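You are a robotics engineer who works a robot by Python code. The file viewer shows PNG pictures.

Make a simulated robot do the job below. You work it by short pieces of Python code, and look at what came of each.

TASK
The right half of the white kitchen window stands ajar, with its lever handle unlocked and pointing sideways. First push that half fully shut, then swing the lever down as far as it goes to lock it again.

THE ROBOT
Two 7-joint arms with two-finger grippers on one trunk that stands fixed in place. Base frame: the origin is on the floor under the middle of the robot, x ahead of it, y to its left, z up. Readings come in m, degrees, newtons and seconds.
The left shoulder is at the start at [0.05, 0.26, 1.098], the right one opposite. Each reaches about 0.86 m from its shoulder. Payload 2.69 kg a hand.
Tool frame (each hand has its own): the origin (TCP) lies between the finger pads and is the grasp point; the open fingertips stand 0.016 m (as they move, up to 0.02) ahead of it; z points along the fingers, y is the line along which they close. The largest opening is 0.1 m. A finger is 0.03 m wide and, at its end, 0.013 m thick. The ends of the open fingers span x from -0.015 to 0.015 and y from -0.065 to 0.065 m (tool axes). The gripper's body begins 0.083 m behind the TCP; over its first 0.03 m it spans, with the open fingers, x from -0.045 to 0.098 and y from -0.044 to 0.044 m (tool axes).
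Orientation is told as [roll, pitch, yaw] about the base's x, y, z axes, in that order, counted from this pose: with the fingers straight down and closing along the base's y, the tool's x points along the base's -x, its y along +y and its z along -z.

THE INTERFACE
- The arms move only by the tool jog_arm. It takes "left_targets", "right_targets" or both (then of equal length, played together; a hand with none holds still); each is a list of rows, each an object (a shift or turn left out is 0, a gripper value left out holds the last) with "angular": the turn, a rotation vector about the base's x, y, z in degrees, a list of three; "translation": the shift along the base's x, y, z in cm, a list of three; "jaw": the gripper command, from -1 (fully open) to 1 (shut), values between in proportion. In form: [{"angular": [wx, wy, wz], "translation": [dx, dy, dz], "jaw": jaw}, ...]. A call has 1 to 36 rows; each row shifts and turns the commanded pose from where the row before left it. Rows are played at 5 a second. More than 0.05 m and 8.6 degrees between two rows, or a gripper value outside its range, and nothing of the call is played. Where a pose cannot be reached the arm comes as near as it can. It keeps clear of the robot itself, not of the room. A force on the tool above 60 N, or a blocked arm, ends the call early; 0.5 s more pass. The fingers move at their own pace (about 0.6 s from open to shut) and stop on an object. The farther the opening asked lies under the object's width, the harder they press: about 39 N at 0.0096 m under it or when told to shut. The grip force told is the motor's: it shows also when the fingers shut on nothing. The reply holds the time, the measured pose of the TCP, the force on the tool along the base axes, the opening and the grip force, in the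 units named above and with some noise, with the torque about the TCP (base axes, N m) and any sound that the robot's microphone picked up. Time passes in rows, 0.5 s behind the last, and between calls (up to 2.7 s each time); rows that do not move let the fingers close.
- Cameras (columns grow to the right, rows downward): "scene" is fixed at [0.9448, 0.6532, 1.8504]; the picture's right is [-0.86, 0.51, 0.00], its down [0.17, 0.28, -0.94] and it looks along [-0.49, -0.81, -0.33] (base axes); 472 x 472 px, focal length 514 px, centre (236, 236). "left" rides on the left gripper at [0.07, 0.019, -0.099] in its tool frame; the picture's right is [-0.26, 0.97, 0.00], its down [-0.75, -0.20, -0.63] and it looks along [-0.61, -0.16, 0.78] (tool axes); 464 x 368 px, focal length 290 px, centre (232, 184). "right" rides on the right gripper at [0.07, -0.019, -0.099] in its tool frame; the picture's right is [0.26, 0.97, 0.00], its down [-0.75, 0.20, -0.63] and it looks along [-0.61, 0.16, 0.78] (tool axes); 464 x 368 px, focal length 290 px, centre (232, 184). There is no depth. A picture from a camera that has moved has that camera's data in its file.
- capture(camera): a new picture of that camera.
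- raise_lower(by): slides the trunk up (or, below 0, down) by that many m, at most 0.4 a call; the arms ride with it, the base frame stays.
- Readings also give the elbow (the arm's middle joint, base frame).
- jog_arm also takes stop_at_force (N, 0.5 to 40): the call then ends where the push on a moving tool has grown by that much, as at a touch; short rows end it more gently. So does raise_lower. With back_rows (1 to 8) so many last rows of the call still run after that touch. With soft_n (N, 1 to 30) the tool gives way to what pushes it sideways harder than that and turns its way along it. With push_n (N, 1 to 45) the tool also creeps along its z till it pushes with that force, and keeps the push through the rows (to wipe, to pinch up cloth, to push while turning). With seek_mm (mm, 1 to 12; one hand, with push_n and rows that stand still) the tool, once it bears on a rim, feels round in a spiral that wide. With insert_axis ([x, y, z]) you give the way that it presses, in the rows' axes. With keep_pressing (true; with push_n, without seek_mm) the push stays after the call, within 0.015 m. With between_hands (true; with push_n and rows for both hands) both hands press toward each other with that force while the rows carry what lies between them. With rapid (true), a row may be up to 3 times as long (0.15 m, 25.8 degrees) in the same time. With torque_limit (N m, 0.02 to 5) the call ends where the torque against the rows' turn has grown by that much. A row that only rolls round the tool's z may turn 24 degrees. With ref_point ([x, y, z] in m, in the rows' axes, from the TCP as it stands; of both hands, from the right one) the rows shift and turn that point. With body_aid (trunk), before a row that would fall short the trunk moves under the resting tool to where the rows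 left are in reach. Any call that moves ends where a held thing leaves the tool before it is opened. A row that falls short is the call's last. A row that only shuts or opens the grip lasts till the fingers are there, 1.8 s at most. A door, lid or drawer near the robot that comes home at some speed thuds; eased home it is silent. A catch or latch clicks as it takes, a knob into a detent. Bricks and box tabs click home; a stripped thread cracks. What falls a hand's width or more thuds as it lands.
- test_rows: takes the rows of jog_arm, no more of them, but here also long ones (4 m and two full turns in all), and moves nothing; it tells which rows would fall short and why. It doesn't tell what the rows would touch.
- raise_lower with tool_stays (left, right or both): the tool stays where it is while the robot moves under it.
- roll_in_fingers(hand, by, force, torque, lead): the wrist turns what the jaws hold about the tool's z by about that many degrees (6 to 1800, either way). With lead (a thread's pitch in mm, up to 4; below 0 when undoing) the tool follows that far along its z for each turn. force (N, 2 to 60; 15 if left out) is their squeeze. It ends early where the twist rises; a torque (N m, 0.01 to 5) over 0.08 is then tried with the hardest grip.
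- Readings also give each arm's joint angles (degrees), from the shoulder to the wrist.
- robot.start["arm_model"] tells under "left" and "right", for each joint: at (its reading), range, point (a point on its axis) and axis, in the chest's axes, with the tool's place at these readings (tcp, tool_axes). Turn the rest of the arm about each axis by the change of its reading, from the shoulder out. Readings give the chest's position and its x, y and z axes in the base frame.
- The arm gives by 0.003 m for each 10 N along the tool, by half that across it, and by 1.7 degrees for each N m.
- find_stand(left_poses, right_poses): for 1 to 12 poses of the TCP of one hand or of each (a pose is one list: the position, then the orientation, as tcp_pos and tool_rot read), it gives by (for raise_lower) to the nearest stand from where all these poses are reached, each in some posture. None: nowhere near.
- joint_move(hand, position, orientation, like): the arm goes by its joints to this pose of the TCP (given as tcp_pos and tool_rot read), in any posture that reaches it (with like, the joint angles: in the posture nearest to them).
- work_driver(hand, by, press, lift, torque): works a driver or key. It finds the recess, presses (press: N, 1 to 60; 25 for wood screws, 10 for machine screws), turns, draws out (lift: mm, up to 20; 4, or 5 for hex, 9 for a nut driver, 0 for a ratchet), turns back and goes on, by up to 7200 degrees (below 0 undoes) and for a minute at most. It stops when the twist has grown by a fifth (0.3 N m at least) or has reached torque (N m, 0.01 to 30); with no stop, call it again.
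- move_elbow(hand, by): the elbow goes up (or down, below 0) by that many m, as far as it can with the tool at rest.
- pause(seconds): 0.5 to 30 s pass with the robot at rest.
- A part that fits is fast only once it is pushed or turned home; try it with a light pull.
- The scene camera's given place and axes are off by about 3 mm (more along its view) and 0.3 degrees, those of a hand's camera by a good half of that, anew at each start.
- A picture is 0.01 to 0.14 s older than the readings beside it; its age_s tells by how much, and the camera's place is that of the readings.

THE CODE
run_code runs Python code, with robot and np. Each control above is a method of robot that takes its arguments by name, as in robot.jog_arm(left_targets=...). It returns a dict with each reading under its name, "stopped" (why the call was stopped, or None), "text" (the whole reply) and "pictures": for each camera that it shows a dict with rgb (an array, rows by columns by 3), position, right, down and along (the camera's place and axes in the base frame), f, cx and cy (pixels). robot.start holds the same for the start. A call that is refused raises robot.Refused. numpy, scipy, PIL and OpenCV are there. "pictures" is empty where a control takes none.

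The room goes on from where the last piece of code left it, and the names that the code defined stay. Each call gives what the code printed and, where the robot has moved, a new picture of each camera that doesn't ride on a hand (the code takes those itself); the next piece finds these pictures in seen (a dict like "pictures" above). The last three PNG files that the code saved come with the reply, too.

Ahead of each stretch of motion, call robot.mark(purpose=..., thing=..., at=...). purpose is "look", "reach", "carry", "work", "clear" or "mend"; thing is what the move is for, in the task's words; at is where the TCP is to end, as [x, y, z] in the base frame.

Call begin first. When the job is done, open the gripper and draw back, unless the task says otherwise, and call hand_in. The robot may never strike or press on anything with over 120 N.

Request:
begin()

```text
The code runs in /workdir/runs/start0.
time: 0.0
left_tcp_pos: [0.409, 0.26, 1.3505]
left_tool_rot: [-0.2, 0.0, 0.0]
left_force: [-0.3, -0.1, 0.6]
left_moment: [0.02, 0.01, 0.02]
left_finger_gap: 0.0999
left_grip_force: 0.1
left_joint angles: [166.1, 17.9, -145.8, 60.6, -24.9, 115.2, -159.5]
left_elbow: [0.1381, 0.351, 1.4044]
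right_tcp_pos: [0.4092, -0.26, 1.3393]
right_tool_rot: [0.1, 0.1, 0.0]
right_force: [0.1, -0.3, 0.4]
right_moment: [0.0, 0.01, -0.03]
right_finger_gap: 0.0999
right_grip_force: 0.1
right_joint angles: [163.8, 22.4, -137.7, 64.0, -30.4, 115.2, -154.3]
right_elbow: [0.1494, -0.3757, 1.393]
trunk travel left (down, up): [-0.156, 0.166]
chest position: [0.0003, -0.0001, 1.0988]
chest axes: [[1.0, 0.0, 0.0], [0.0, 1.0, 0.0], [0.0, 0.0, 1.0]]
at 0 s; pictures: scene
```

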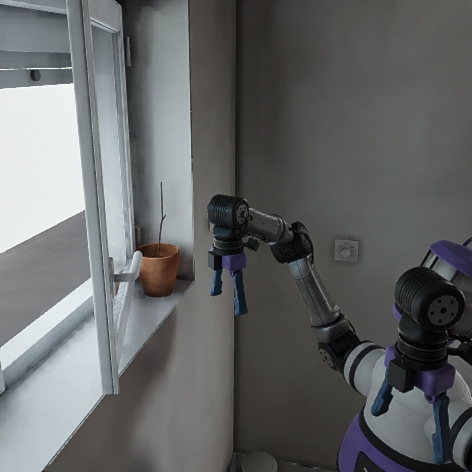

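```python
from PIL import Image
import json
print({k:v for k,v in robot.start.items() if k not in ('pictures','text')})
def save(p,name,s=2,box=None):
    im=Image.fromarray(np.asarray(p['rgb']).astype(np.uint8))
    if box: im=im.crop(box)
    im=im.resize((im.width*s,im.height*s),Image.BICUBIC); im.save(name)
P0={}
for c in ['scene','left','right']:
    r=robot.capture(camera=c)
    p=r['pictures'][c]; P0[c]=p
    print(c,{k:v for k,v in p.items() if k!='rgb'})
    save(p,c+'.png')
```

```text
{'stopped': None, 'time': 0.0, 'left_tcp_pos': [0.409, 0.26, 1.3505], 'left_tool_rot': [-0.2, 0.0, 0.0], 'left_force': [-0.3, -0.1, 0.6], 'left_moment': [0.02, 0.01, 0.02], 'left_finger_gap': 0.0999, 'left_grip_force': 0.1, 'left_joint angles': [166.1, 17.9, -145.8, 60.6, -24.9, 115.2, -159.5], 'left_elbow': [0.1381, 0.351, 1.4044], 'right_tcp_pos': [0.4092, -0.26, 1.3393], 'right_tool_rot': [0.1, 0.1, 0.0], 'right_force': [0.1, -0.3, 0.4], 'right_moment': [0.0, 0.01, -0.03], 'right_finger_gap': 0.0999, 'right_grip_force': 0.1, 'right_joint angles': [163.8, 22.4, -137.7, 64.0, -30.4, 115.2, -154.3], 'right_elbow': [0.1494, -0.3757, 1.393], 'trunk travel left (down, up)': [-0.156, 0.166], 'chest position': [0.0003, -0.0001, 1.0988], 'chest axes': [[1.0, 0.0, 0.0], [0.0, 1.0, 0.0], [0.0, 0.0, 1.0]], 'arm_model': {'left': {'at': [166.12, 17.93, -145.76, 60.64, -24.88, 115.16, -159.5], 'range': [[-66.0, 170.0], [-23.0, 147.0], [-147.0, 147.0], [2.0, 144.0], [-164.0, 164.0], [-115.0, 115.0], [-172.0, 172.0]], 'point': [[0.05, 0.1914, 0.0], [0.05, 0.26, 0.0], [0.0726, 0.2905, 0.0914], [0.1422, 0.3509, 0.3042], [0.2247, 0.3292, 0.3643], [0.4092, 0.2605, 0.4571], [0.4092, 0.2604, 0.4021]], 'axis': [[0.0, -1.0, 0.0], [-0.9708, 0.0, 0.24], [-0.2283, -0.3079, -0.9236], [0.4851, 0.7865, -0.3821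], [-0.8476, 0.3156, -0.4265], [0.3497, 0.9369, -0.0017], [-0.0008, 0.0021, 1.0]], 'slides': [False, False, False, False, False, False, False], 'tcp': [0.4093, 0.2601, 0.2521], 'tool_axes': [[-1.0, -0.0004, -0.0008], [-0.0004, 1.0, -0.0021], [0.0008, -0.0021, -1.0]]}, 'right': {'at': [163.83, 22.42, -137.7, 63.98, -30.36, 115.16, -154.28], 'range': [[-66.0, 170.0], [-23.0, 147.0], [-147.0, 147.0], [2.0, 144.0], [-164.0, 164.0], [-115.0, 115.0], [-172.0, 172.0]], 'point': [[0.05, -0.1914, 0.0], [0.05, -0.26, 0.0], [0.0755, -0.2978, 0.0879], [0.1506, -0.3734, 0.2938], [0.2319, -0.3456, 0.353], [0.4093, -0.2603, 0.4457], [0.4093, -0.2603, 0.3907]], 'axis': [[0.0, -1.0, 0.0], [0.9604, 0.0, -0.2785], [0.2574, -0.3814, 0.8879], [-0.5679, 0.6837, 0.4583], [0.8155, 0.3918, 0.4259], [-0.4336, 0.9011, 0.0012], [0.0002, 0.0014, -1.0]], 'slides': [False, False, False, False, False, False, False], 'tcp': [0.4094, -0.26, 0.2407], 'tool_axes': [[-1.0, 0.0005, -0.0002], [0.0005, 1.0, 0.0014], [0.0002, 0.0014, -1.0]]}}}
scene {'position': array([0.9448, 0.6532, 1.8504]), 'right': array([-0.8579,  0.5138,  0.    ]), 'down': array([ 0.1687,  0.2817, -0.9446]), 'along': array([-0.4853, -0.8104, -0.3283]), 'f': 513.6, 'cx': 236.0, 'cy': 236.0, 'age_s': 0.054}
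left {'position': array([0.3403, 0.2786, 1.451 ]), 'right': array([ 0.2586,  0.966 , -0.0024]), 'down': array([ 0.7502, -0.1993,  0.6305]), 'along': array([ 0.6086, -0.1648, -0.7762]), 'f': 290.5, 'cx': 232.0, 'cy': 184.0, 'age_s': 0.036}
right {'position': array([ 0.3406, -0.279 ,  1.4373]), 'right': array([-0.2578,  0.9662,  0.0013]), 'down': array([0.7499, 0.1993, 0.6308]), 'along': array([ 0.6092,  0.1636, -0.776 ]), 'f': 290.5, 'cx': 232.0, 'cy': 184.0, 'age_s': 0.056}
at 0 s; pictures: scene.png, left.png, right.png
```

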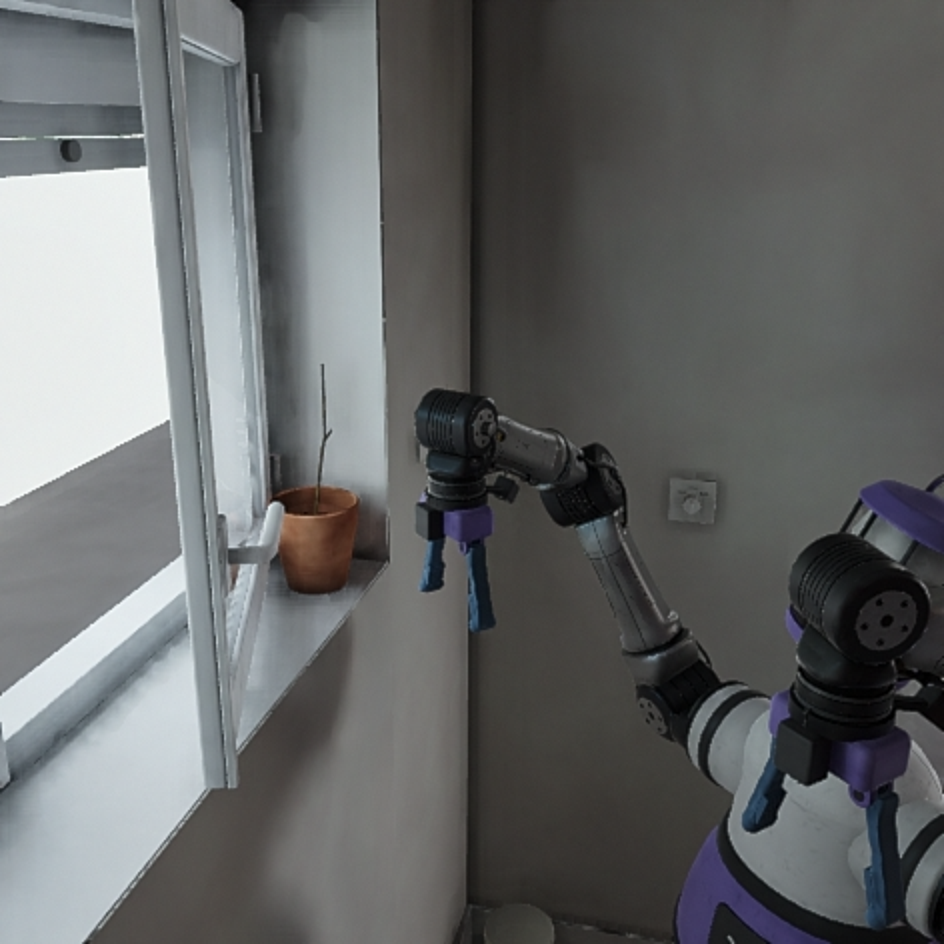

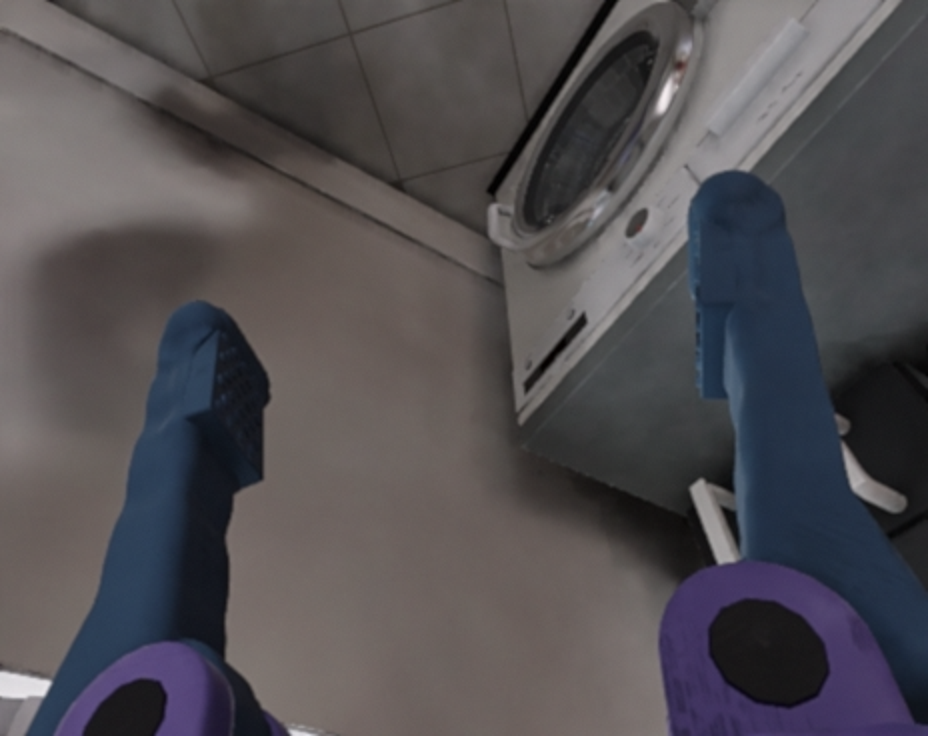

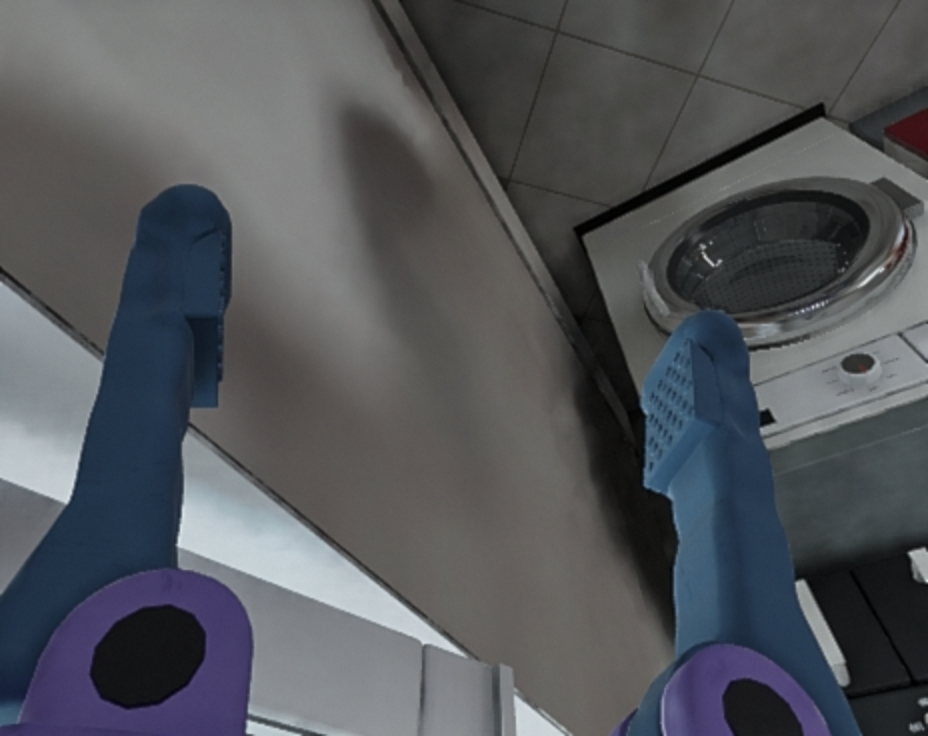

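```python
def ray(p,u,v):
    d=np.array(p['along'])+np.array(p['right'])*(u-p['cx'])/p['f']+np.array(p['down'])*(v-p['cy'])/p['f']
    return np.array(p['position']),d/np.linalg.norm(d)
def proj(p,X):
    d=np.array(X)-np.array(p['position']); z=d@np.array(p['along'])
    return np.array([p['cx']+p['f']*(d@np.array(p['right']))/z,p['cy']+p['f']*(d@np.array(p['down']))/z])
def tri(*obs):
    A=np.zeros((3,3));b=np.zeros(3)
    for p,u,v in obs:
        o,d=ray(p,u,v);M=np.eye(3)-np.outer(d,d);A+=M;b+=M@o
    X=np.linalg.solve(A,b)
    return X,[np.round(proj(p,X)-[u,v],1) for p,u,v in obs]
def hit(p,u,v,n,c):
    o,d=ray(p,u,v);n=np.array(n);return o+d*(c-n@o)/(n@d)
def plane(p,a,b):
    o,d1=ray(p,*a);_,d2=ray(p,*b);n=np.cross(d1,d2);n/=np.linalg.norm(n);return n,n@o
n1,c1=plane(P0['scene'],(194,281.5),(45,472))
n2,c2=plane(P0['right'],(0,134),(285,368))
d=np.cross(n1,n2);d/=np.linalg.norm(d);print(d)
X=np.linalg.solve(np.array([n1,n2,[0,1,0]]),[c1,c2,0]);print(X)
print('floor line', [hit(P0['left'],u,v,[0,0,1],0) for u,v in [(104,39),(200,90)]],[hit(P0['right'],u,v,[0,0,1],0) for u,v in [(200,0),(255,90)]])
save(P0['scene'],'a.png',6,(80,220,200,410))
save(P0['right'],'b.png',4,(80,250,320,368))
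save(P0['scene'],'c.png',4,(0,0,200,240))
```

```text
[-0.68735457 -0.72570852 -0.02984678]
[0.91597976 0.         1.24225719]
floor line [array([ 0.50033323, -0.37505244,  0.        ]), array([ 0.8398296, -0.0274871,  0.       ])] [array([ 0.53940409, -0.36343512,  0.        ]), array([ 8.48248940e-01, -2.14501748e-02,  2.22044605e-16])]
at 0 s; pictures: a.png, b.png, c.png
```

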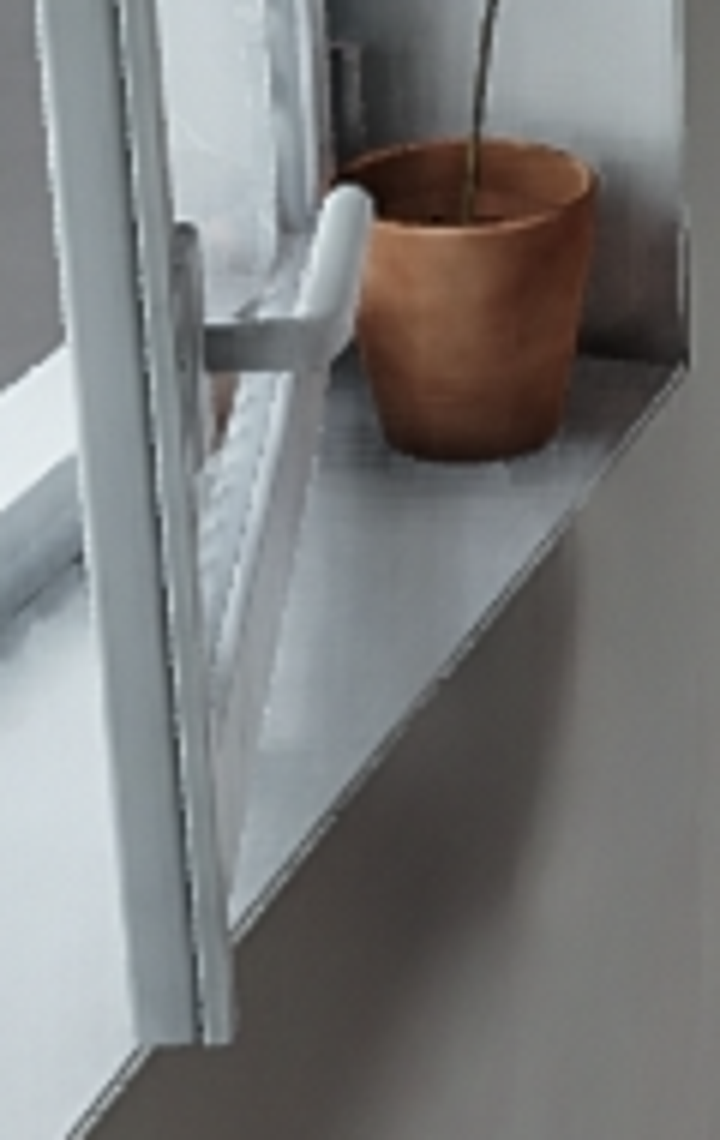

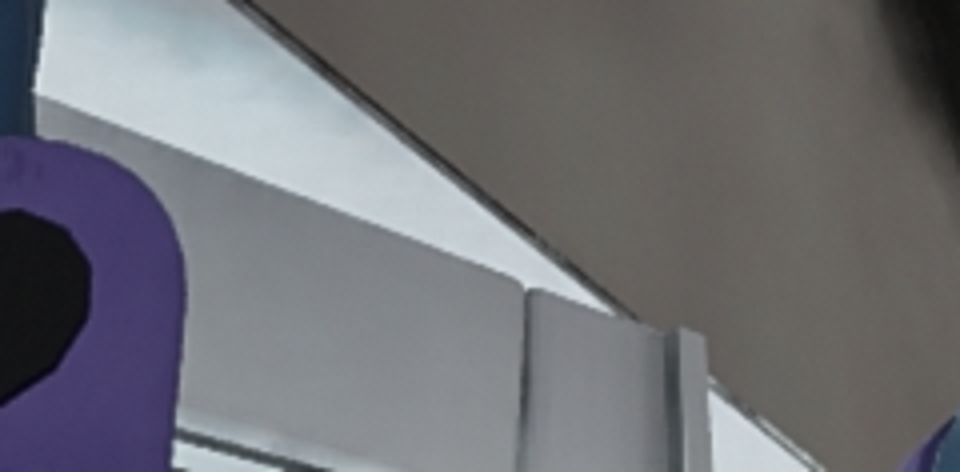

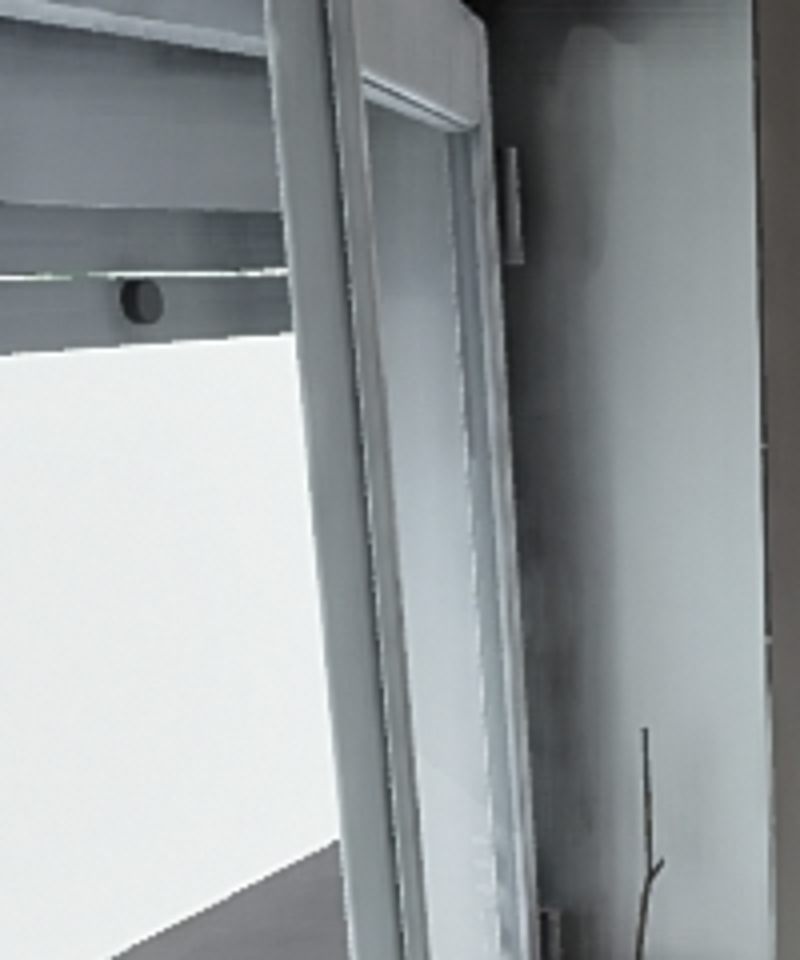

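```python
S=P0['scene'];Rr=P0['right'];Lf=P0['left']
def hdir(n):
    d=np.cross(n,[0,0,1]);d/=np.linalg.norm(d);return np.degrees(np.arctan2(d[1],d[0]))%180
print(hdir(n1),hdir(n2))
print('corner',tri((S,118.8,393.8),(Rr,256.2,333.8)))
n3,c3=plane(Rr,(89,273.5),(210,321));print('sash dir',hdir(n3))
for z in [1.2,1.22,1.24,1.26]:
    print(z,hit(S,194,281.5,[0,0,1],z),hit(S,45,472,[0,0,1],z),hit(Rr,0,134,[0,0,1],z),hit(Rr,285,368,[0,0,1],z),hit(Lf,0,333,[0,0,1],z),hit(Lf,172,367,[0,0,1],z))
save(Lf,'a.png',5,(0,300,200,368))
save(S,'b.png',4,(0,240,200,472))
```

```text
45.3202123433895 44.740204589543566
corner (array([ 0.71886012, -0.14482765,  1.26289918]), [array([0.2, 0.2]), array([-0.3,  0.3])])
sash dir 64.35287749756712
1.2 [ 0.31300192 -0.6531185   1.2       ] [ 0.86908901 -0.09078074  1.2       ] [ 0.52441827 -0.45111365  1.2       ] [0.99477755 0.01499936 1.2       ] [ 0.77832264 -0.29949919  1.2       ] [ 1.02182405 -0.04623345  1.2       ]
1.22 [ 0.33242991 -0.61294881  1.22      ] [ 0.87141714 -0.0679031   1.22      ] [ 0.50892579 -0.43660766  1.22      ] [ 0.93964248 -0.00977935  1.22      ] [ 0.74342044 -0.25343551  1.22      ] [ 0.96751935 -0.02035031  1.22      ]
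1.24 [ 0.35185789 -0.57277911  1.24      ] [ 0.87374528 -0.04502547  1.24      ] [ 0.49343331 -0.42210166  1.24      ] [ 0.88450742 -0.03455805  1.24      ] [ 0.70851824 -0.20737183  1.24      ] [0.91321464 0.00553284 1.24      ]
1.26 [ 0.37128588 -0.53260941  1.26      ] [ 0.87607342 -0.02214783  1.26      ] [ 0.47794083 -0.40759566  1.26      ] [ 0.82937235 -0.05933676  1.26      ] [ 0.67361603 -0.16130815  1.26      ] [0.85890994 0.03141598 1.26      ]
at 0 s; pictures: a.png, b.png
```

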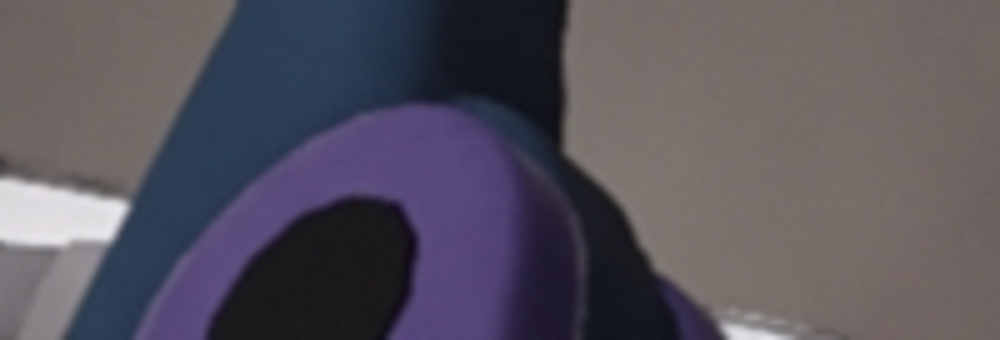

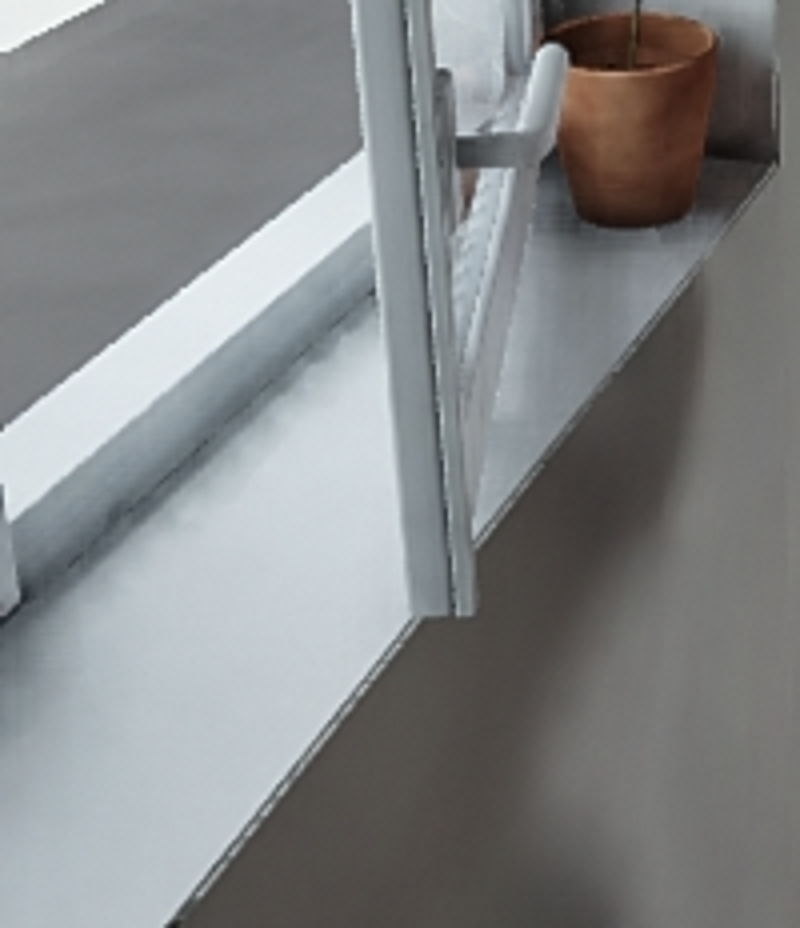

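```python
wn=np.array([1,-1,0])/2**.5; wt=np.array([1,1,0])/2**.5
def W(X): return np.round([X@wt,X@wn,X[2]],4)
for uv in [(8,388.5),(93,313),(194,281.5),(176,280),(158,296.5)]:
    X=hit(S,*uv,[0,0,1],1.242);print(uv,X,W(X))
X=hit(S,4.5,391,[0,0,1],1.263);print('left sash corner',X,W(X))
C=np.array([0.7189,-0.1448,1.263])
a=np.radians(64.35);st=np.array([np.cos(a),np.sin(a),0]);sn=np.array([np.sin(a),-np.cos(a),0])
for off in [0.79,0.80,0.81,0.82]:
    for uv in [(128,50),(137,232)]:
        X=hit(S,*uv,wn,off);print('hinge',off,X,W(X),(X-C)@sn,(X-C)@st)
for uv in [(211.5,322),(248,332),(250.5,332),(256.2,333.8)]:
    X=hit(Rr,*uv,[0,0,1],1.263);print(uv,X,(X-C)@sn,(X-C)@st)
for s in [-0.02,-0.03,-0.04]:
    for uv in [(114,277.5),(134,277)]:
        X=hit(S,*uv,st,C@st+s);print('lever',s,uv,X,(X-C)@sn)
    X=hit(S,138.5,254,[0,0,1],X[2]);print('tip',X,(X-C)@sn,(X-C)@st)
```

```text
(8, 388.5) [ 0.89046789 -0.30105861  1.242     ] [0.4168 0.8425 1.242 ]
(93, 313) [ 0.65848292 -0.52655837  1.242     ] [0.0933 0.838  1.242 ]
(194, 281.5) [ 0.35380069 -0.56876214  1.242     ] [-0.152   0.6524  1.242 ]
(176, 280) [ 0.39378452 -0.60499443  1.242     ] [-0.1493  0.7062  1.242 ]
(158, 296.5) [ 0.48094053 -0.53053038  1.242     ] [-0.0351  0.7152  1.242 ]
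left sash corner [ 0.89912161 -0.26325429  1.263     ] [0.4496 0.8219 1.263 ]
hinge 0.79 [ 0.48308502 -0.6341437   1.86779206] [-0.1068  0.79    1.8678] -0.0007531532143226404 -0.5431992192121452
hinge 0.79 [ 0.49554853 -0.62168019  1.40157411] [-0.0892  0.79    1.4016] 0.005087030394388341 -0.5265688112001153
hinge 0.8 [ 0.47517633 -0.65619452  1.86808997] [-0.128   0.8     1.8681] 0.001662718740042227 -0.5665004947171782
hinge 0.8 [ 0.48785333 -0.64351752  1.3938862 ] [-0.1101  0.8     1.3939] 0.007602938439109444 -0.5495852256271387
hinge 0.81 [ 0.46726765 -0.67824533  1.86838788] [-0.1492  0.81    1.8684] 0.004078590694406983 -0.5898017702222113
hinge 0.81 [ 0.48015814 -0.66535485  1.3861983 ] [-0.131   0.81    1.3862] 0.010118846483830534 -0.5726016400541619
hinge 0.82 [ 0.45935897 -0.70029615  1.86868579] [-0.1704  0.82    1.8687] 0.00649446264877177 -0.6131030457272438
hinge 0.82 [ 0.47246294 -0.68719218  1.37851039] [-0.1518  0.82    1.3785] 0.012634754528551529 -0.5956180544811849
(211.5, 322) [ 0.70045258 -0.20945581  1.263     ] 0.011358207467626596 -0.06626968792015721
(248, 332) [ 0.71525007 -0.15692764  1.263     ] 0.0019594750297398265 -0.012512482930257621
(250.5, 332) [ 0.71440855 -0.15373618  1.263     ] -0.00018061237653131586 -0.009999793141912244
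(256.2, 333.8) [ 0.71751279 -0.14483174  1.263     ] -0.0012367650222691498 -0.0006290964738797551
lever -0.02 (114, 277.5) [ 0.70520785 -0.16041148  1.48850775] -0.0055850745687364796
lever -0.02 (134, 277) [ 0.67424049 -0.14554116  1.48806953] -0.03993771300924997
tip [ 0.62746265 -0.24716468  1.48806953] -0.03811580598674147 -0.13185788763815304
lever -0.03 (114, 277.5) [ 0.70234585 -0.17013034  1.48418483] -0.003958018408707206
lever -0.03 (134, 277) [ 0.67100857 -0.15508239  1.48374137] -0.038721010518917125
tip [ 0.62367195 -0.25791984  1.48374137] -0.036877340212233864 -0.1431940672377578
lever -0.04 (114, 277.5) [ 0.69948384 -0.1798492   1.4798619 ] -0.0023309622486780324
lever -0.04 (134, 277) [ 0.66777665 -0.16462362  1.47941321] -0.03750430802858419
tip [ 0.61988125 -0.26867499  1.47941321] -0.035638874437726294 -0.15453024683736197
at 0 s; pictures: none, as the robot has not moved
```

```python
from scipy.spatial.transform import Rotation as Ro, Slerp
from scipy.optimize import least_squares
R0=np.diag([-1.,1,-1])
def rpy2R(r): return Ro.from_euler('xyz',r,degrees=True).as_matrix()@R0
def R2rpy(R): return Ro.from_matrix(R@R0).as_euler('xyz',degrees=True)
def rot(ax,deg): return Ro.from_rotvec(np.array(ax,float)/np.linalg.norm(ax)*np.radians(deg)).as_matrix()
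M=robot.start['arm_model']['right']
def fk(q,cz=1.0988):
    R=np.eye(3);t=np.zeros(3);pts=[]
    for i in range(7):
        p=np.array(M['point'][i]);pts.append(R@p+t+[0,0,cz])
        Ri=rot(M['axis'][i],q[i]-M['at'][i]);t=t+R@(p-Ri@p);R=R@Ri
    return R@np.array(M['tcp'])+t+[0,0,cz],R@np.array(M['tool_axes']).T,pts
Z=np.array([0,0,1.])
H=np.array([0.475,-0.668,0]);hub0=np.array([0.668,-0.165,1.48]);open_=19.35
hub=rot(Z,-open_)@(hub0-H)+H;print(hub,W(hub))
def poses(a,b,r):
    Rb=np.array([-Z,wt,wn]).T   # camera below
    Rg=rot(wt,b)@rot(Z,a)@Rb
    pg=hub-wt*r
    out=[(rot(Z,open_)@(pg-H)+H-0.1*(rot(Z,open_)@Rg)[:,2],rot(Z,open_)@Rg),(rot(Z,open_)@(pg-H)+H,rot(Z,open_)@Rg)]
    for th in [0,30,60,90,100]:
        Q=rot(wn,th);out.append((hub+Q@(pg-hub),Q@Rg))
    return out
sh=np.array([0.05,-0.26,1.0988+0.16])
for a,b,r in [(0,0,.07),(10,10,.07),(15,15,.07),(20,15,.07),(20,20,.07),(10,15,.08),(15,20,.08)]:
    ps=poses(a,b,r)
    print(a,b,r,np.round(ps[2][1][:,2],2),[round(np.linalg.norm(p-0.205*R[:,2]-sh),3) for p,R in ps])
    try: print(robot.find_stand(right_poses=[list(map(float,[*p,*R2rpy(R)])) for p,R in ps])['text'])
    except Exception as e: print(e)
```

```text
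[ 0.82376081 -0.25736159  1.48      ] [0.4005 0.7645 1.48  ]
0 0 0.07 [ 0.71 -0.71  0.  ] [np.float64(0.417), np.float64(0.475), np.float64(0.628), np.float64(0.624), np.float64(0.637), np.float64(0.663), np.float64(0.674)]
solution.py:74: UserWarning: Gimbal lock detected. Setting third angle to zero since it is not possible to uniquely determine all angles.
by: None
10 10 0.07 [ 0.81 -0.56 -0.17] [np.float64(0.42), np.float64(0.477), np.float64(0.618), np.float64(0.594), np.float64(0.599), np.float64(0.63), np.float64(0.645)]
by: None
15 15 0.07 [ 0.84 -0.48 -0.25] [np.float64(0.429), np.float64(0.482), np.float64(0.617), np.float64(0.584), np.float64(0.584), np.float64(0.619), np.float64(0.636)]
by: None
20 15 0.07 [ 0.88 -0.4  -0.24] [np.float64(0.42), np.float64(0.477), np.float64(0.608), np.float64(0.574), np.float64(0.578), np.float64(0.62), np.float64(0.64)]
by: None
20 20 0.07 [ 0.87 -0.38 -0.32] [np.float64(0.441), np.float64(0.49), np.float64(0.618), np.float64(0.576), np.float64(0.573), np.float64(0.61), np.float64(0.63)]
by: None
10 15 0.08 [ 0.8  -0.55 -0.25] [np.float64(0.435), np.float64(0.484), np.float64(0.621), np.float64(0.587), np.float64(0.586), np.float64(0.617), np.float64(0.633)]
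by: None
15 20 0.08 [ 0.82 -0.46 -0.33] [np.float64(0.446), np.float64(0.491), np.float64(0.621), np.float64(0.578), np.float64(0.573), np.float64(0.607), np.float64(0.625)]
by: None
at 0 s; pictures: scene
```

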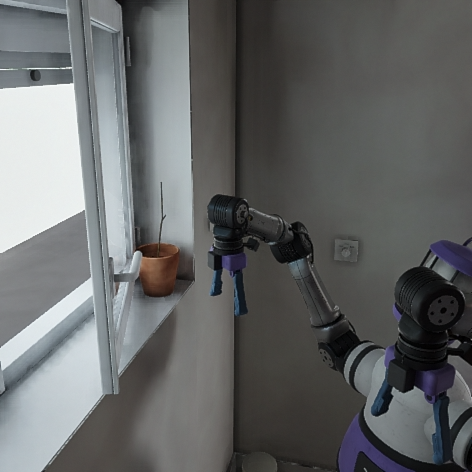

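```python
def poses(a,b,r):
    Rb=np.array([wt,Z,wn]).T   # camera toward the hub
    Rg=rot(wt,b)@rot(Z,a)@Rb
    pg=hub-wt*r
    out=[(rot(Z,open_)@(pg-H)+H-0.1*(rot(Z,open_)@Rg)[:,2],rot(Z,open_)@Rg),(rot(Z,open_)@(pg-H)+H,rot(Z,open_)@Rg)]
    for th in [0,30,60,90,100]:
        Q=rot(wn,th);out.append((hub+Q@(pg-hub),Q@Rg))
    return out
def fs(ps): return robot.find_stand(right_poses=[list(map(float,[*p,*R2rpy(R)])) for p,R in ps])['by']
for a,b,r in [(0,0,.07),(10,10,.07),(15,15,.07),(20,20,.07),(15,20,.08),(25,25,.08)]:
    ps=poses(a,b,r)
    print(a,b,r,[float(round(np.linalg.norm(p-0.205*R[:,2]-sh),3)) for p,R in ps],[fs([x]) for x in ps],fs(ps))
```

```text
code6:13: UserWarning: Gimbal lock detected. Setting third angle to zero since it is not possible to uniquely determine all angles.
  print(a,b,r,[float(round(np.linalg.norm(p-0.205*R[:,2]-sh),3)) for p,R in ps],[fs([x]) for x in ps],fs(ps))
0 0 0.07 [0.417, 0.475, 0.628, 0.624, 0.637, 0.663, 0.674] [0.0, 0.1, None, None, None, None, None] None
10 10 0.07 [0.42, 0.477, 0.618, 0.594, 0.599, 0.63, 0.645] [0.1, 0.1, None, 0.1, 0.1, None, None] None
15 15 0.07 [0.429, 0.482, 0.617, 0.584, 0.584, 0.619, 0.636] [0.1, 0.1, None, 0.1, 0.1, None, None] None
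20 20 0.07 [0.441, 0.49, 0.618, 0.576, 0.573, 0.61, 0.63] [0.1, 0.1, None, 0.1, 0.1, None, None] None
15 20 0.08 [0.446, 0.491, 0.621, 0.578, 0.573, 0.607, 0.625] [0.1, 0.1, None, 0.1, 0.1, None, None] None
25 25 0.08 [0.453, 0.495, 0.615, 0.564, 0.56, 0.605, 0.628] [0.1, 0.1, None, 0.1, 0.1, 0.1, None] None
at 0 s; pictures: scene
```

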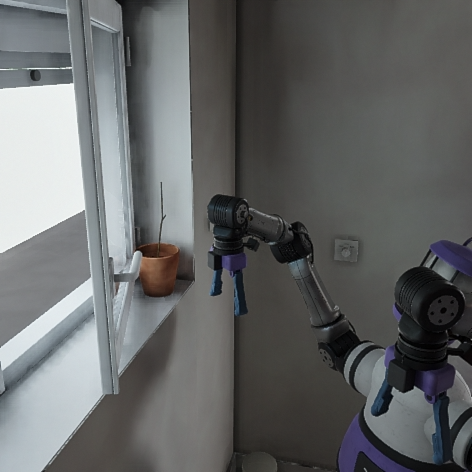

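```python
import warnings;warnings.filterwarnings('ignore')
for a,b,r in [(0,0,.07),(10,10,.07),(10,15,.07),(15,15,.07),(20,20,.07),(15,20,.08),(25,25,.08)]:
    ps=[(p-0.06*Z,R) for p,R in poses(a,b,r)]
    print(a,b,r,[fs([x]) for x in ps],fs(ps))
def rows_between(seq,jaws=None):
    out=[]
    for i in range(1,len(seq)):
        (p0,Ra),(p1,Rb)=seq[i-1],seq[i]
        row={'translation':[float(x) for x in (p1-p0)*100],'angular':[float(x) for x in Ro.from_matrix(Rb@Ra.T).as_rotvec(degrees=True)]}
        if jaws is not None and jaws[i-1] is not None: row['jaw']=float(jaws[i-1])
        out.append(row)
    return out
cur=(np.array([0.4092,-0.26,1.3393+0.16]),rpy2R([0,0,0]))
ps=poses(15,17,.07)
print([ (np.round(p,3),np.round(R2rpy(R))) for p,R in ps])
print(robot.test_rows(right_targets=rows_between([cur]+ps))['text'])
```

```text
0 0 0.07 [0.0, 0.1, None, None, None, None, None] None
10 10 0.07 [0.0, 0.1, 0.1, 0.1, 0.1, None, None] None
10 15 0.07 [0.0, 0.1, None, 0.1, 0.1, None, None] None
15 15 0.07 [0.0, 0.1, 0.1, 0.1, 0.1, None, None] None
20 20 0.07 [0.0, 0.1, 0.1, 0.1, 0.1, 0.1, None] None
15 20 0.08 [0.0, 0.1, None, 0.1, 0.1, 0.1, None] None
25 25 0.08 [0.1, 0.1, 0.1, 0.1, 0.1, 0.1, None] None
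[(array([ 0.543, -0.211,  1.508]), array([  74.,    4., -101.])), (array([ 0.638, -0.228,  1.48 ]), array([  74.,    4., -101.])), (array([ 0.774, -0.307,  1.48 ]), array([  74.,    4., -121.])), (array([ 0.781, -0.3  ,  1.445]), array([  82.,   33., -118.])), (array([ 0.799, -0.282,  1.419]), array([ 100.,   61., -104.])), (array([ 0.824, -0.257,  1.41 ]), array([180.,  75., -28.])), (array([ 0.832, -0.249,  1.411]), array([-151.,   70.,   -1.]))]
every row is in reach
at 0 s; pictures: scene
```

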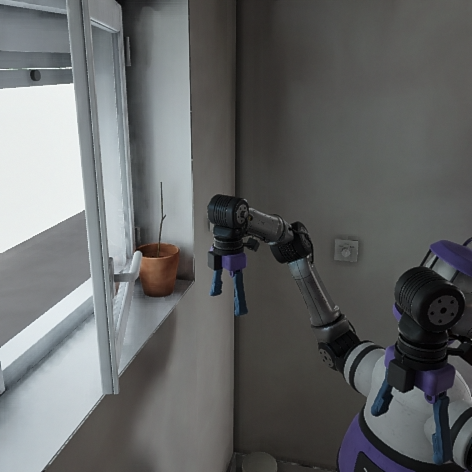

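```python
robot.mark(purpose='reach',thing='lever handle of the right window half',at=[0.409,-0.26,1.499])
r=robot.raise_lower(by=0.16);print(r['text'])
def pose(r): return np.array(r['right_tcp_pos']),rpy2R(r['right_tool_rot'])
cur=pose(r)
for a,b,rr in [(0,0,.07),(5,10,.07),(10,10,.07),(10,15,.07),(15,17,.07),(15,20,.07)]:
    print(a,b,rr,robot.test_rows(right_targets=rows_between([cur]+poses(a,b,rr)))['text'])
P1={c:robot.capture(camera=c)['pictures'][c] for c in ['left','right']}
save(P1['left'],'a.png');save(P1['right'],'b.png')
```

```text
time: 2.5
left_tcp_pos: [0.4104, 0.2613, 1.5098]
left_tool_rot: [-0.2, 0.0, 0.0]
left_force: [-0.8, -0.2, 0.6]
left_moment: [0.0, 0.02, 0.0]
left_finger_gap: 0.0999
left_grip_force: 0.0
left_joint angles: [166.1, 18.0, -145.7, 60.7, -24.9, 115.2, -159.4]
left_elbow: [0.1444, 0.3519, 1.5614]
right_tcp_pos: [0.4095, -0.2606, 1.4992]
right_tool_rot: [0.1, 0.1, 0.0]
right_force: [-0.2, 0.8, -0.1]
right_moment: [0.03, 0.02, 0.01]
right_finger_gap: 0.0999
right_grip_force: 0.0
right_joint angles: [163.8, 22.4, -137.8, 63.9, -30.4, 115.2, -154.3]
right_elbow: [0.1484, -0.3715, 1.5532]
trunk travel left (down, up): [-0.316, 0.006]
chest position: [0.0005, -0.0002, 1.2582]
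chest axes: [[1.0, 0.0, -0.0002], [0.0, 1.0, 0.0], [0.0002, 0.0, 1.0]]
0 0 0.07 right hand would fall short: row 6, 7 (row 6: the arm is stretched; short by 0.015 m and 11.0 degrees; no clear posture reaches the last pose from here; it does with the tool turned by [-4.0, -4.0, 30.0] degrees about the base axes; with body_aid the robot looks for a place from which the rows are in reach)
5 10 0.07 every row is in reach
10 10 0.07 every row is in reach
10 15 0.07 every row is in reach
15 17 0.07 every row is in reach
15 20 0.07 every row is in reach
at 2 s; pictures: scene, a.png, b.png
```

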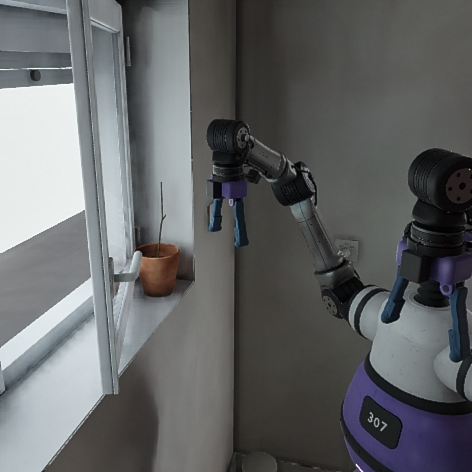

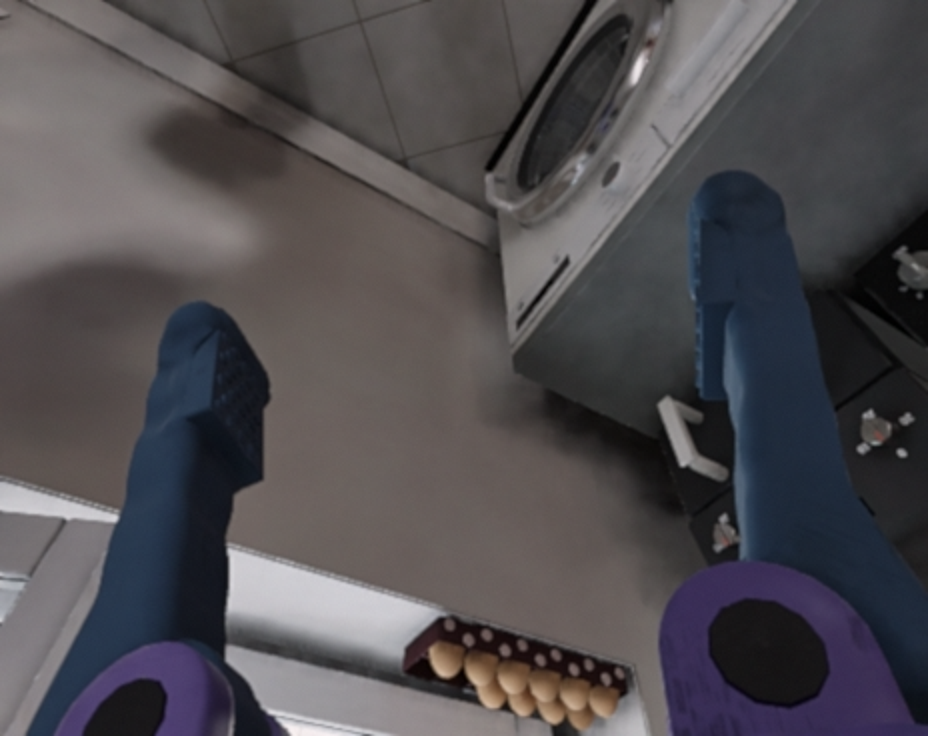

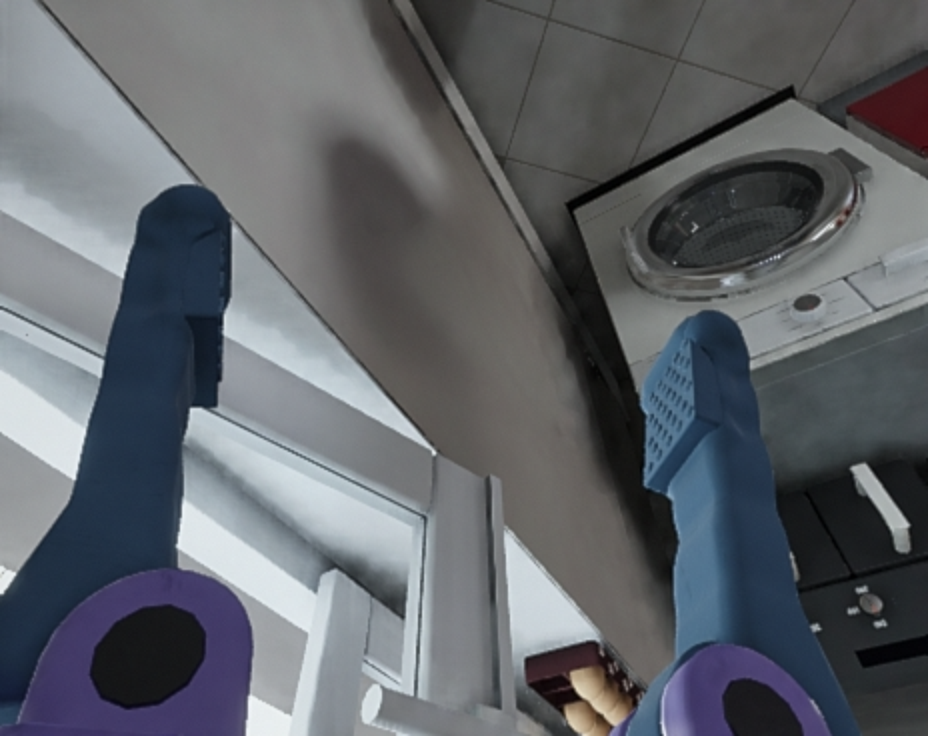

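```python
R1=P1['right']
print('tip',tri((S,138.5,254.5),(R1,186,352)))
print('corner',tri((S,118.8,393.8),(Rr,256.2,333.8),(R1,250,239)))
print('left sash corner',tri((S,4.5,391),(R1,167,284.5)))
print('sash dir',hdir(plane(R1,(0,105),(217,227))[0]),'sill',hdir(plane(R1,(22,0),(217,224))[0]))
save(R1,'a.png',6,(130,220,290,368))
def smooth(n):
    s=np.linspace(0,1,n+1);return s*s*(3-2*s)
def path(A,B,n):
    sl=Slerp([0,1],Ro.from_matrix([A[1],B[1]]))
    return [(A[0]+(B[0]-A[0])*s,sl(s).as_matrix()) for s in smooth(n)]
ps=poses(12,15,.07)
seq=path(cur,ps[0],24)
rows=rows_between(seq,np.linspace(-1,-0.1,25)[1:])
print(max(np.linalg.norm(x['angular']) for x in rows),ps[0][0])
print(robot.test_rows(right_targets=rows)['text'])
```

```text
tip (array([ 0.62794988, -0.24633784,  1.48761422]), [array([-0.1, -0.1]), array([ 0.1, -0.3])])
corner (array([ 0.71784445, -0.14568545,  1.26198931]), [array([0.6, 0.2]), array([-0.7, -0.8]), array([0., 1.])])
left sash corner (array([ 0.89903995, -0.26968447,  1.25940434]), [array([-0.2, -0.2]), array([ 0.1, -0.2])])
sash dir 64.66157982399862 sill 44.51041866121156
7.695797223874588 [ 0.54352789 -0.20594558  1.50531632]
every row is in reach
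at 2 s; pictures: scene, a.png
```

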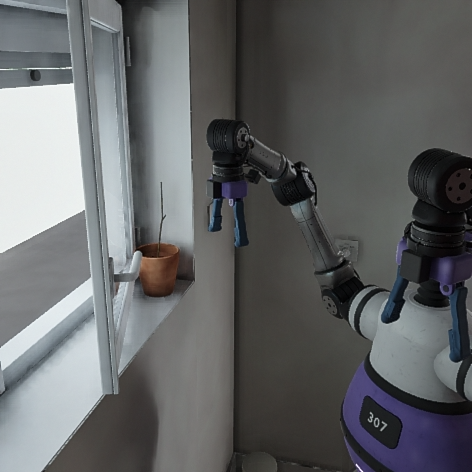

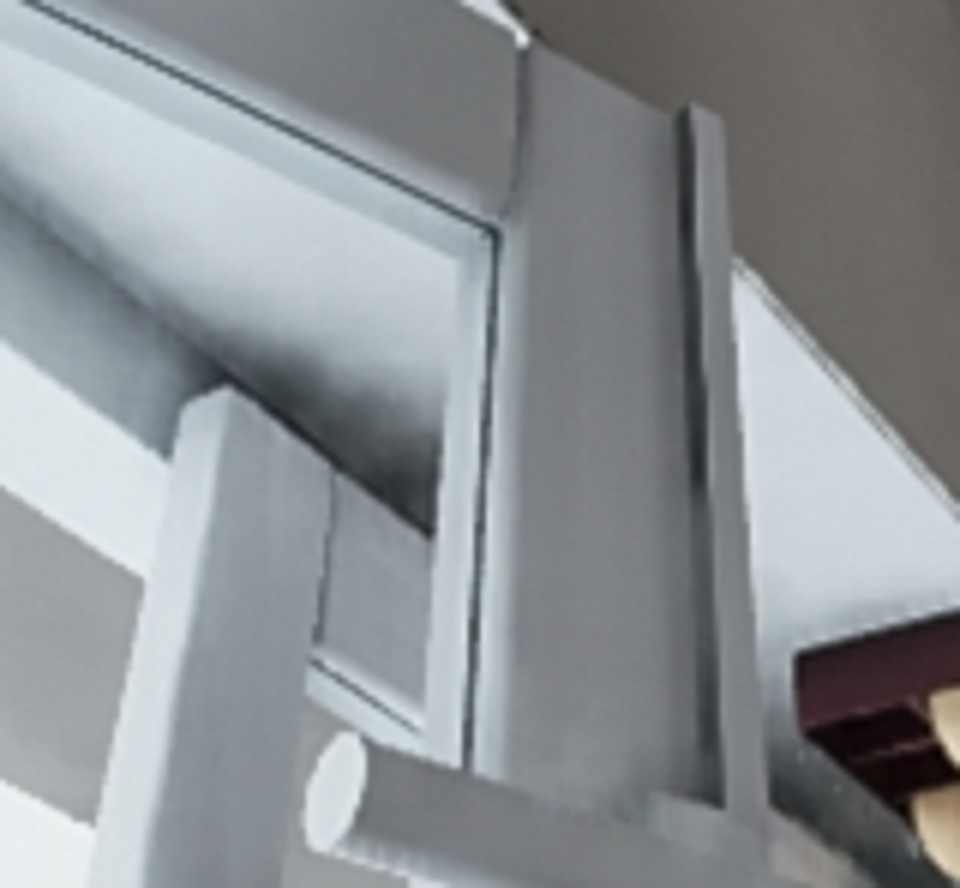

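```python
hub0=np.array([0.672,-0.153,1.487]);hub=rot(Z,-open_)@(hub0-H)+H
ps=poses(12,15,.07)
seq=path(cur,ps[0],24)
rows=rows_between(seq,np.linspace(-1,0,25)[1:])
robot.mark(purpose='reach',thing='lever handle of the right window half',at=[float(x) for x in ps[0][0]])
r=robot.jog_arm(right_targets=rows);print(r['text']);cmd=seq[-1]
R2=robot.capture(camera='right')['pictures']['right'];save(R2,'a.png',3)
```

```text
time: 7.9
left_tcp_pos: [0.4101, 0.2612, 1.5103]
left_tool_rot: [-0.2, 0.0, 0.0]
left_force: [0.7, -0.1, 0.2]
left_moment: [0.0, 0.0, -0.01]
left_finger_gap: 0.0999
left_grip_force: 0.0
left_joint angles: [166.1, 17.9, -145.7, 60.5, -24.9, 115.3, -159.5]
left_elbow: [0.1444, 0.3519, 1.5614]
right_tcp_pos: [0.5489, -0.1944, 1.5124]
right_tool_rot: [75.1, 2.8, -104.2]
right_force: [-0.6, -0.4, 0.6]
right_moment: [0.04, -0.02, -0.03]
right_finger_gap: 0.0487
right_grip_force: 0.0
right_joint angles: [152.6, 31.8, -112.5, 100.4, -110.4, 76.6, -7.6]
right_elbow: [0.1886, -0.4208, 1.5119]
right joints allow a turn about the tool's z of: [220.0, -170.0]
trunk travel left (down, up): [-0.316, 0.006]
chest position: [0.0003, -0.0002, 1.2582]
chest axes: [[1.0, 0.0, 0.0], [0.0, 1.0, 0.0], [0.0, 0.0, 1.0]]
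at 8 s; pictures: scene, a.png
```

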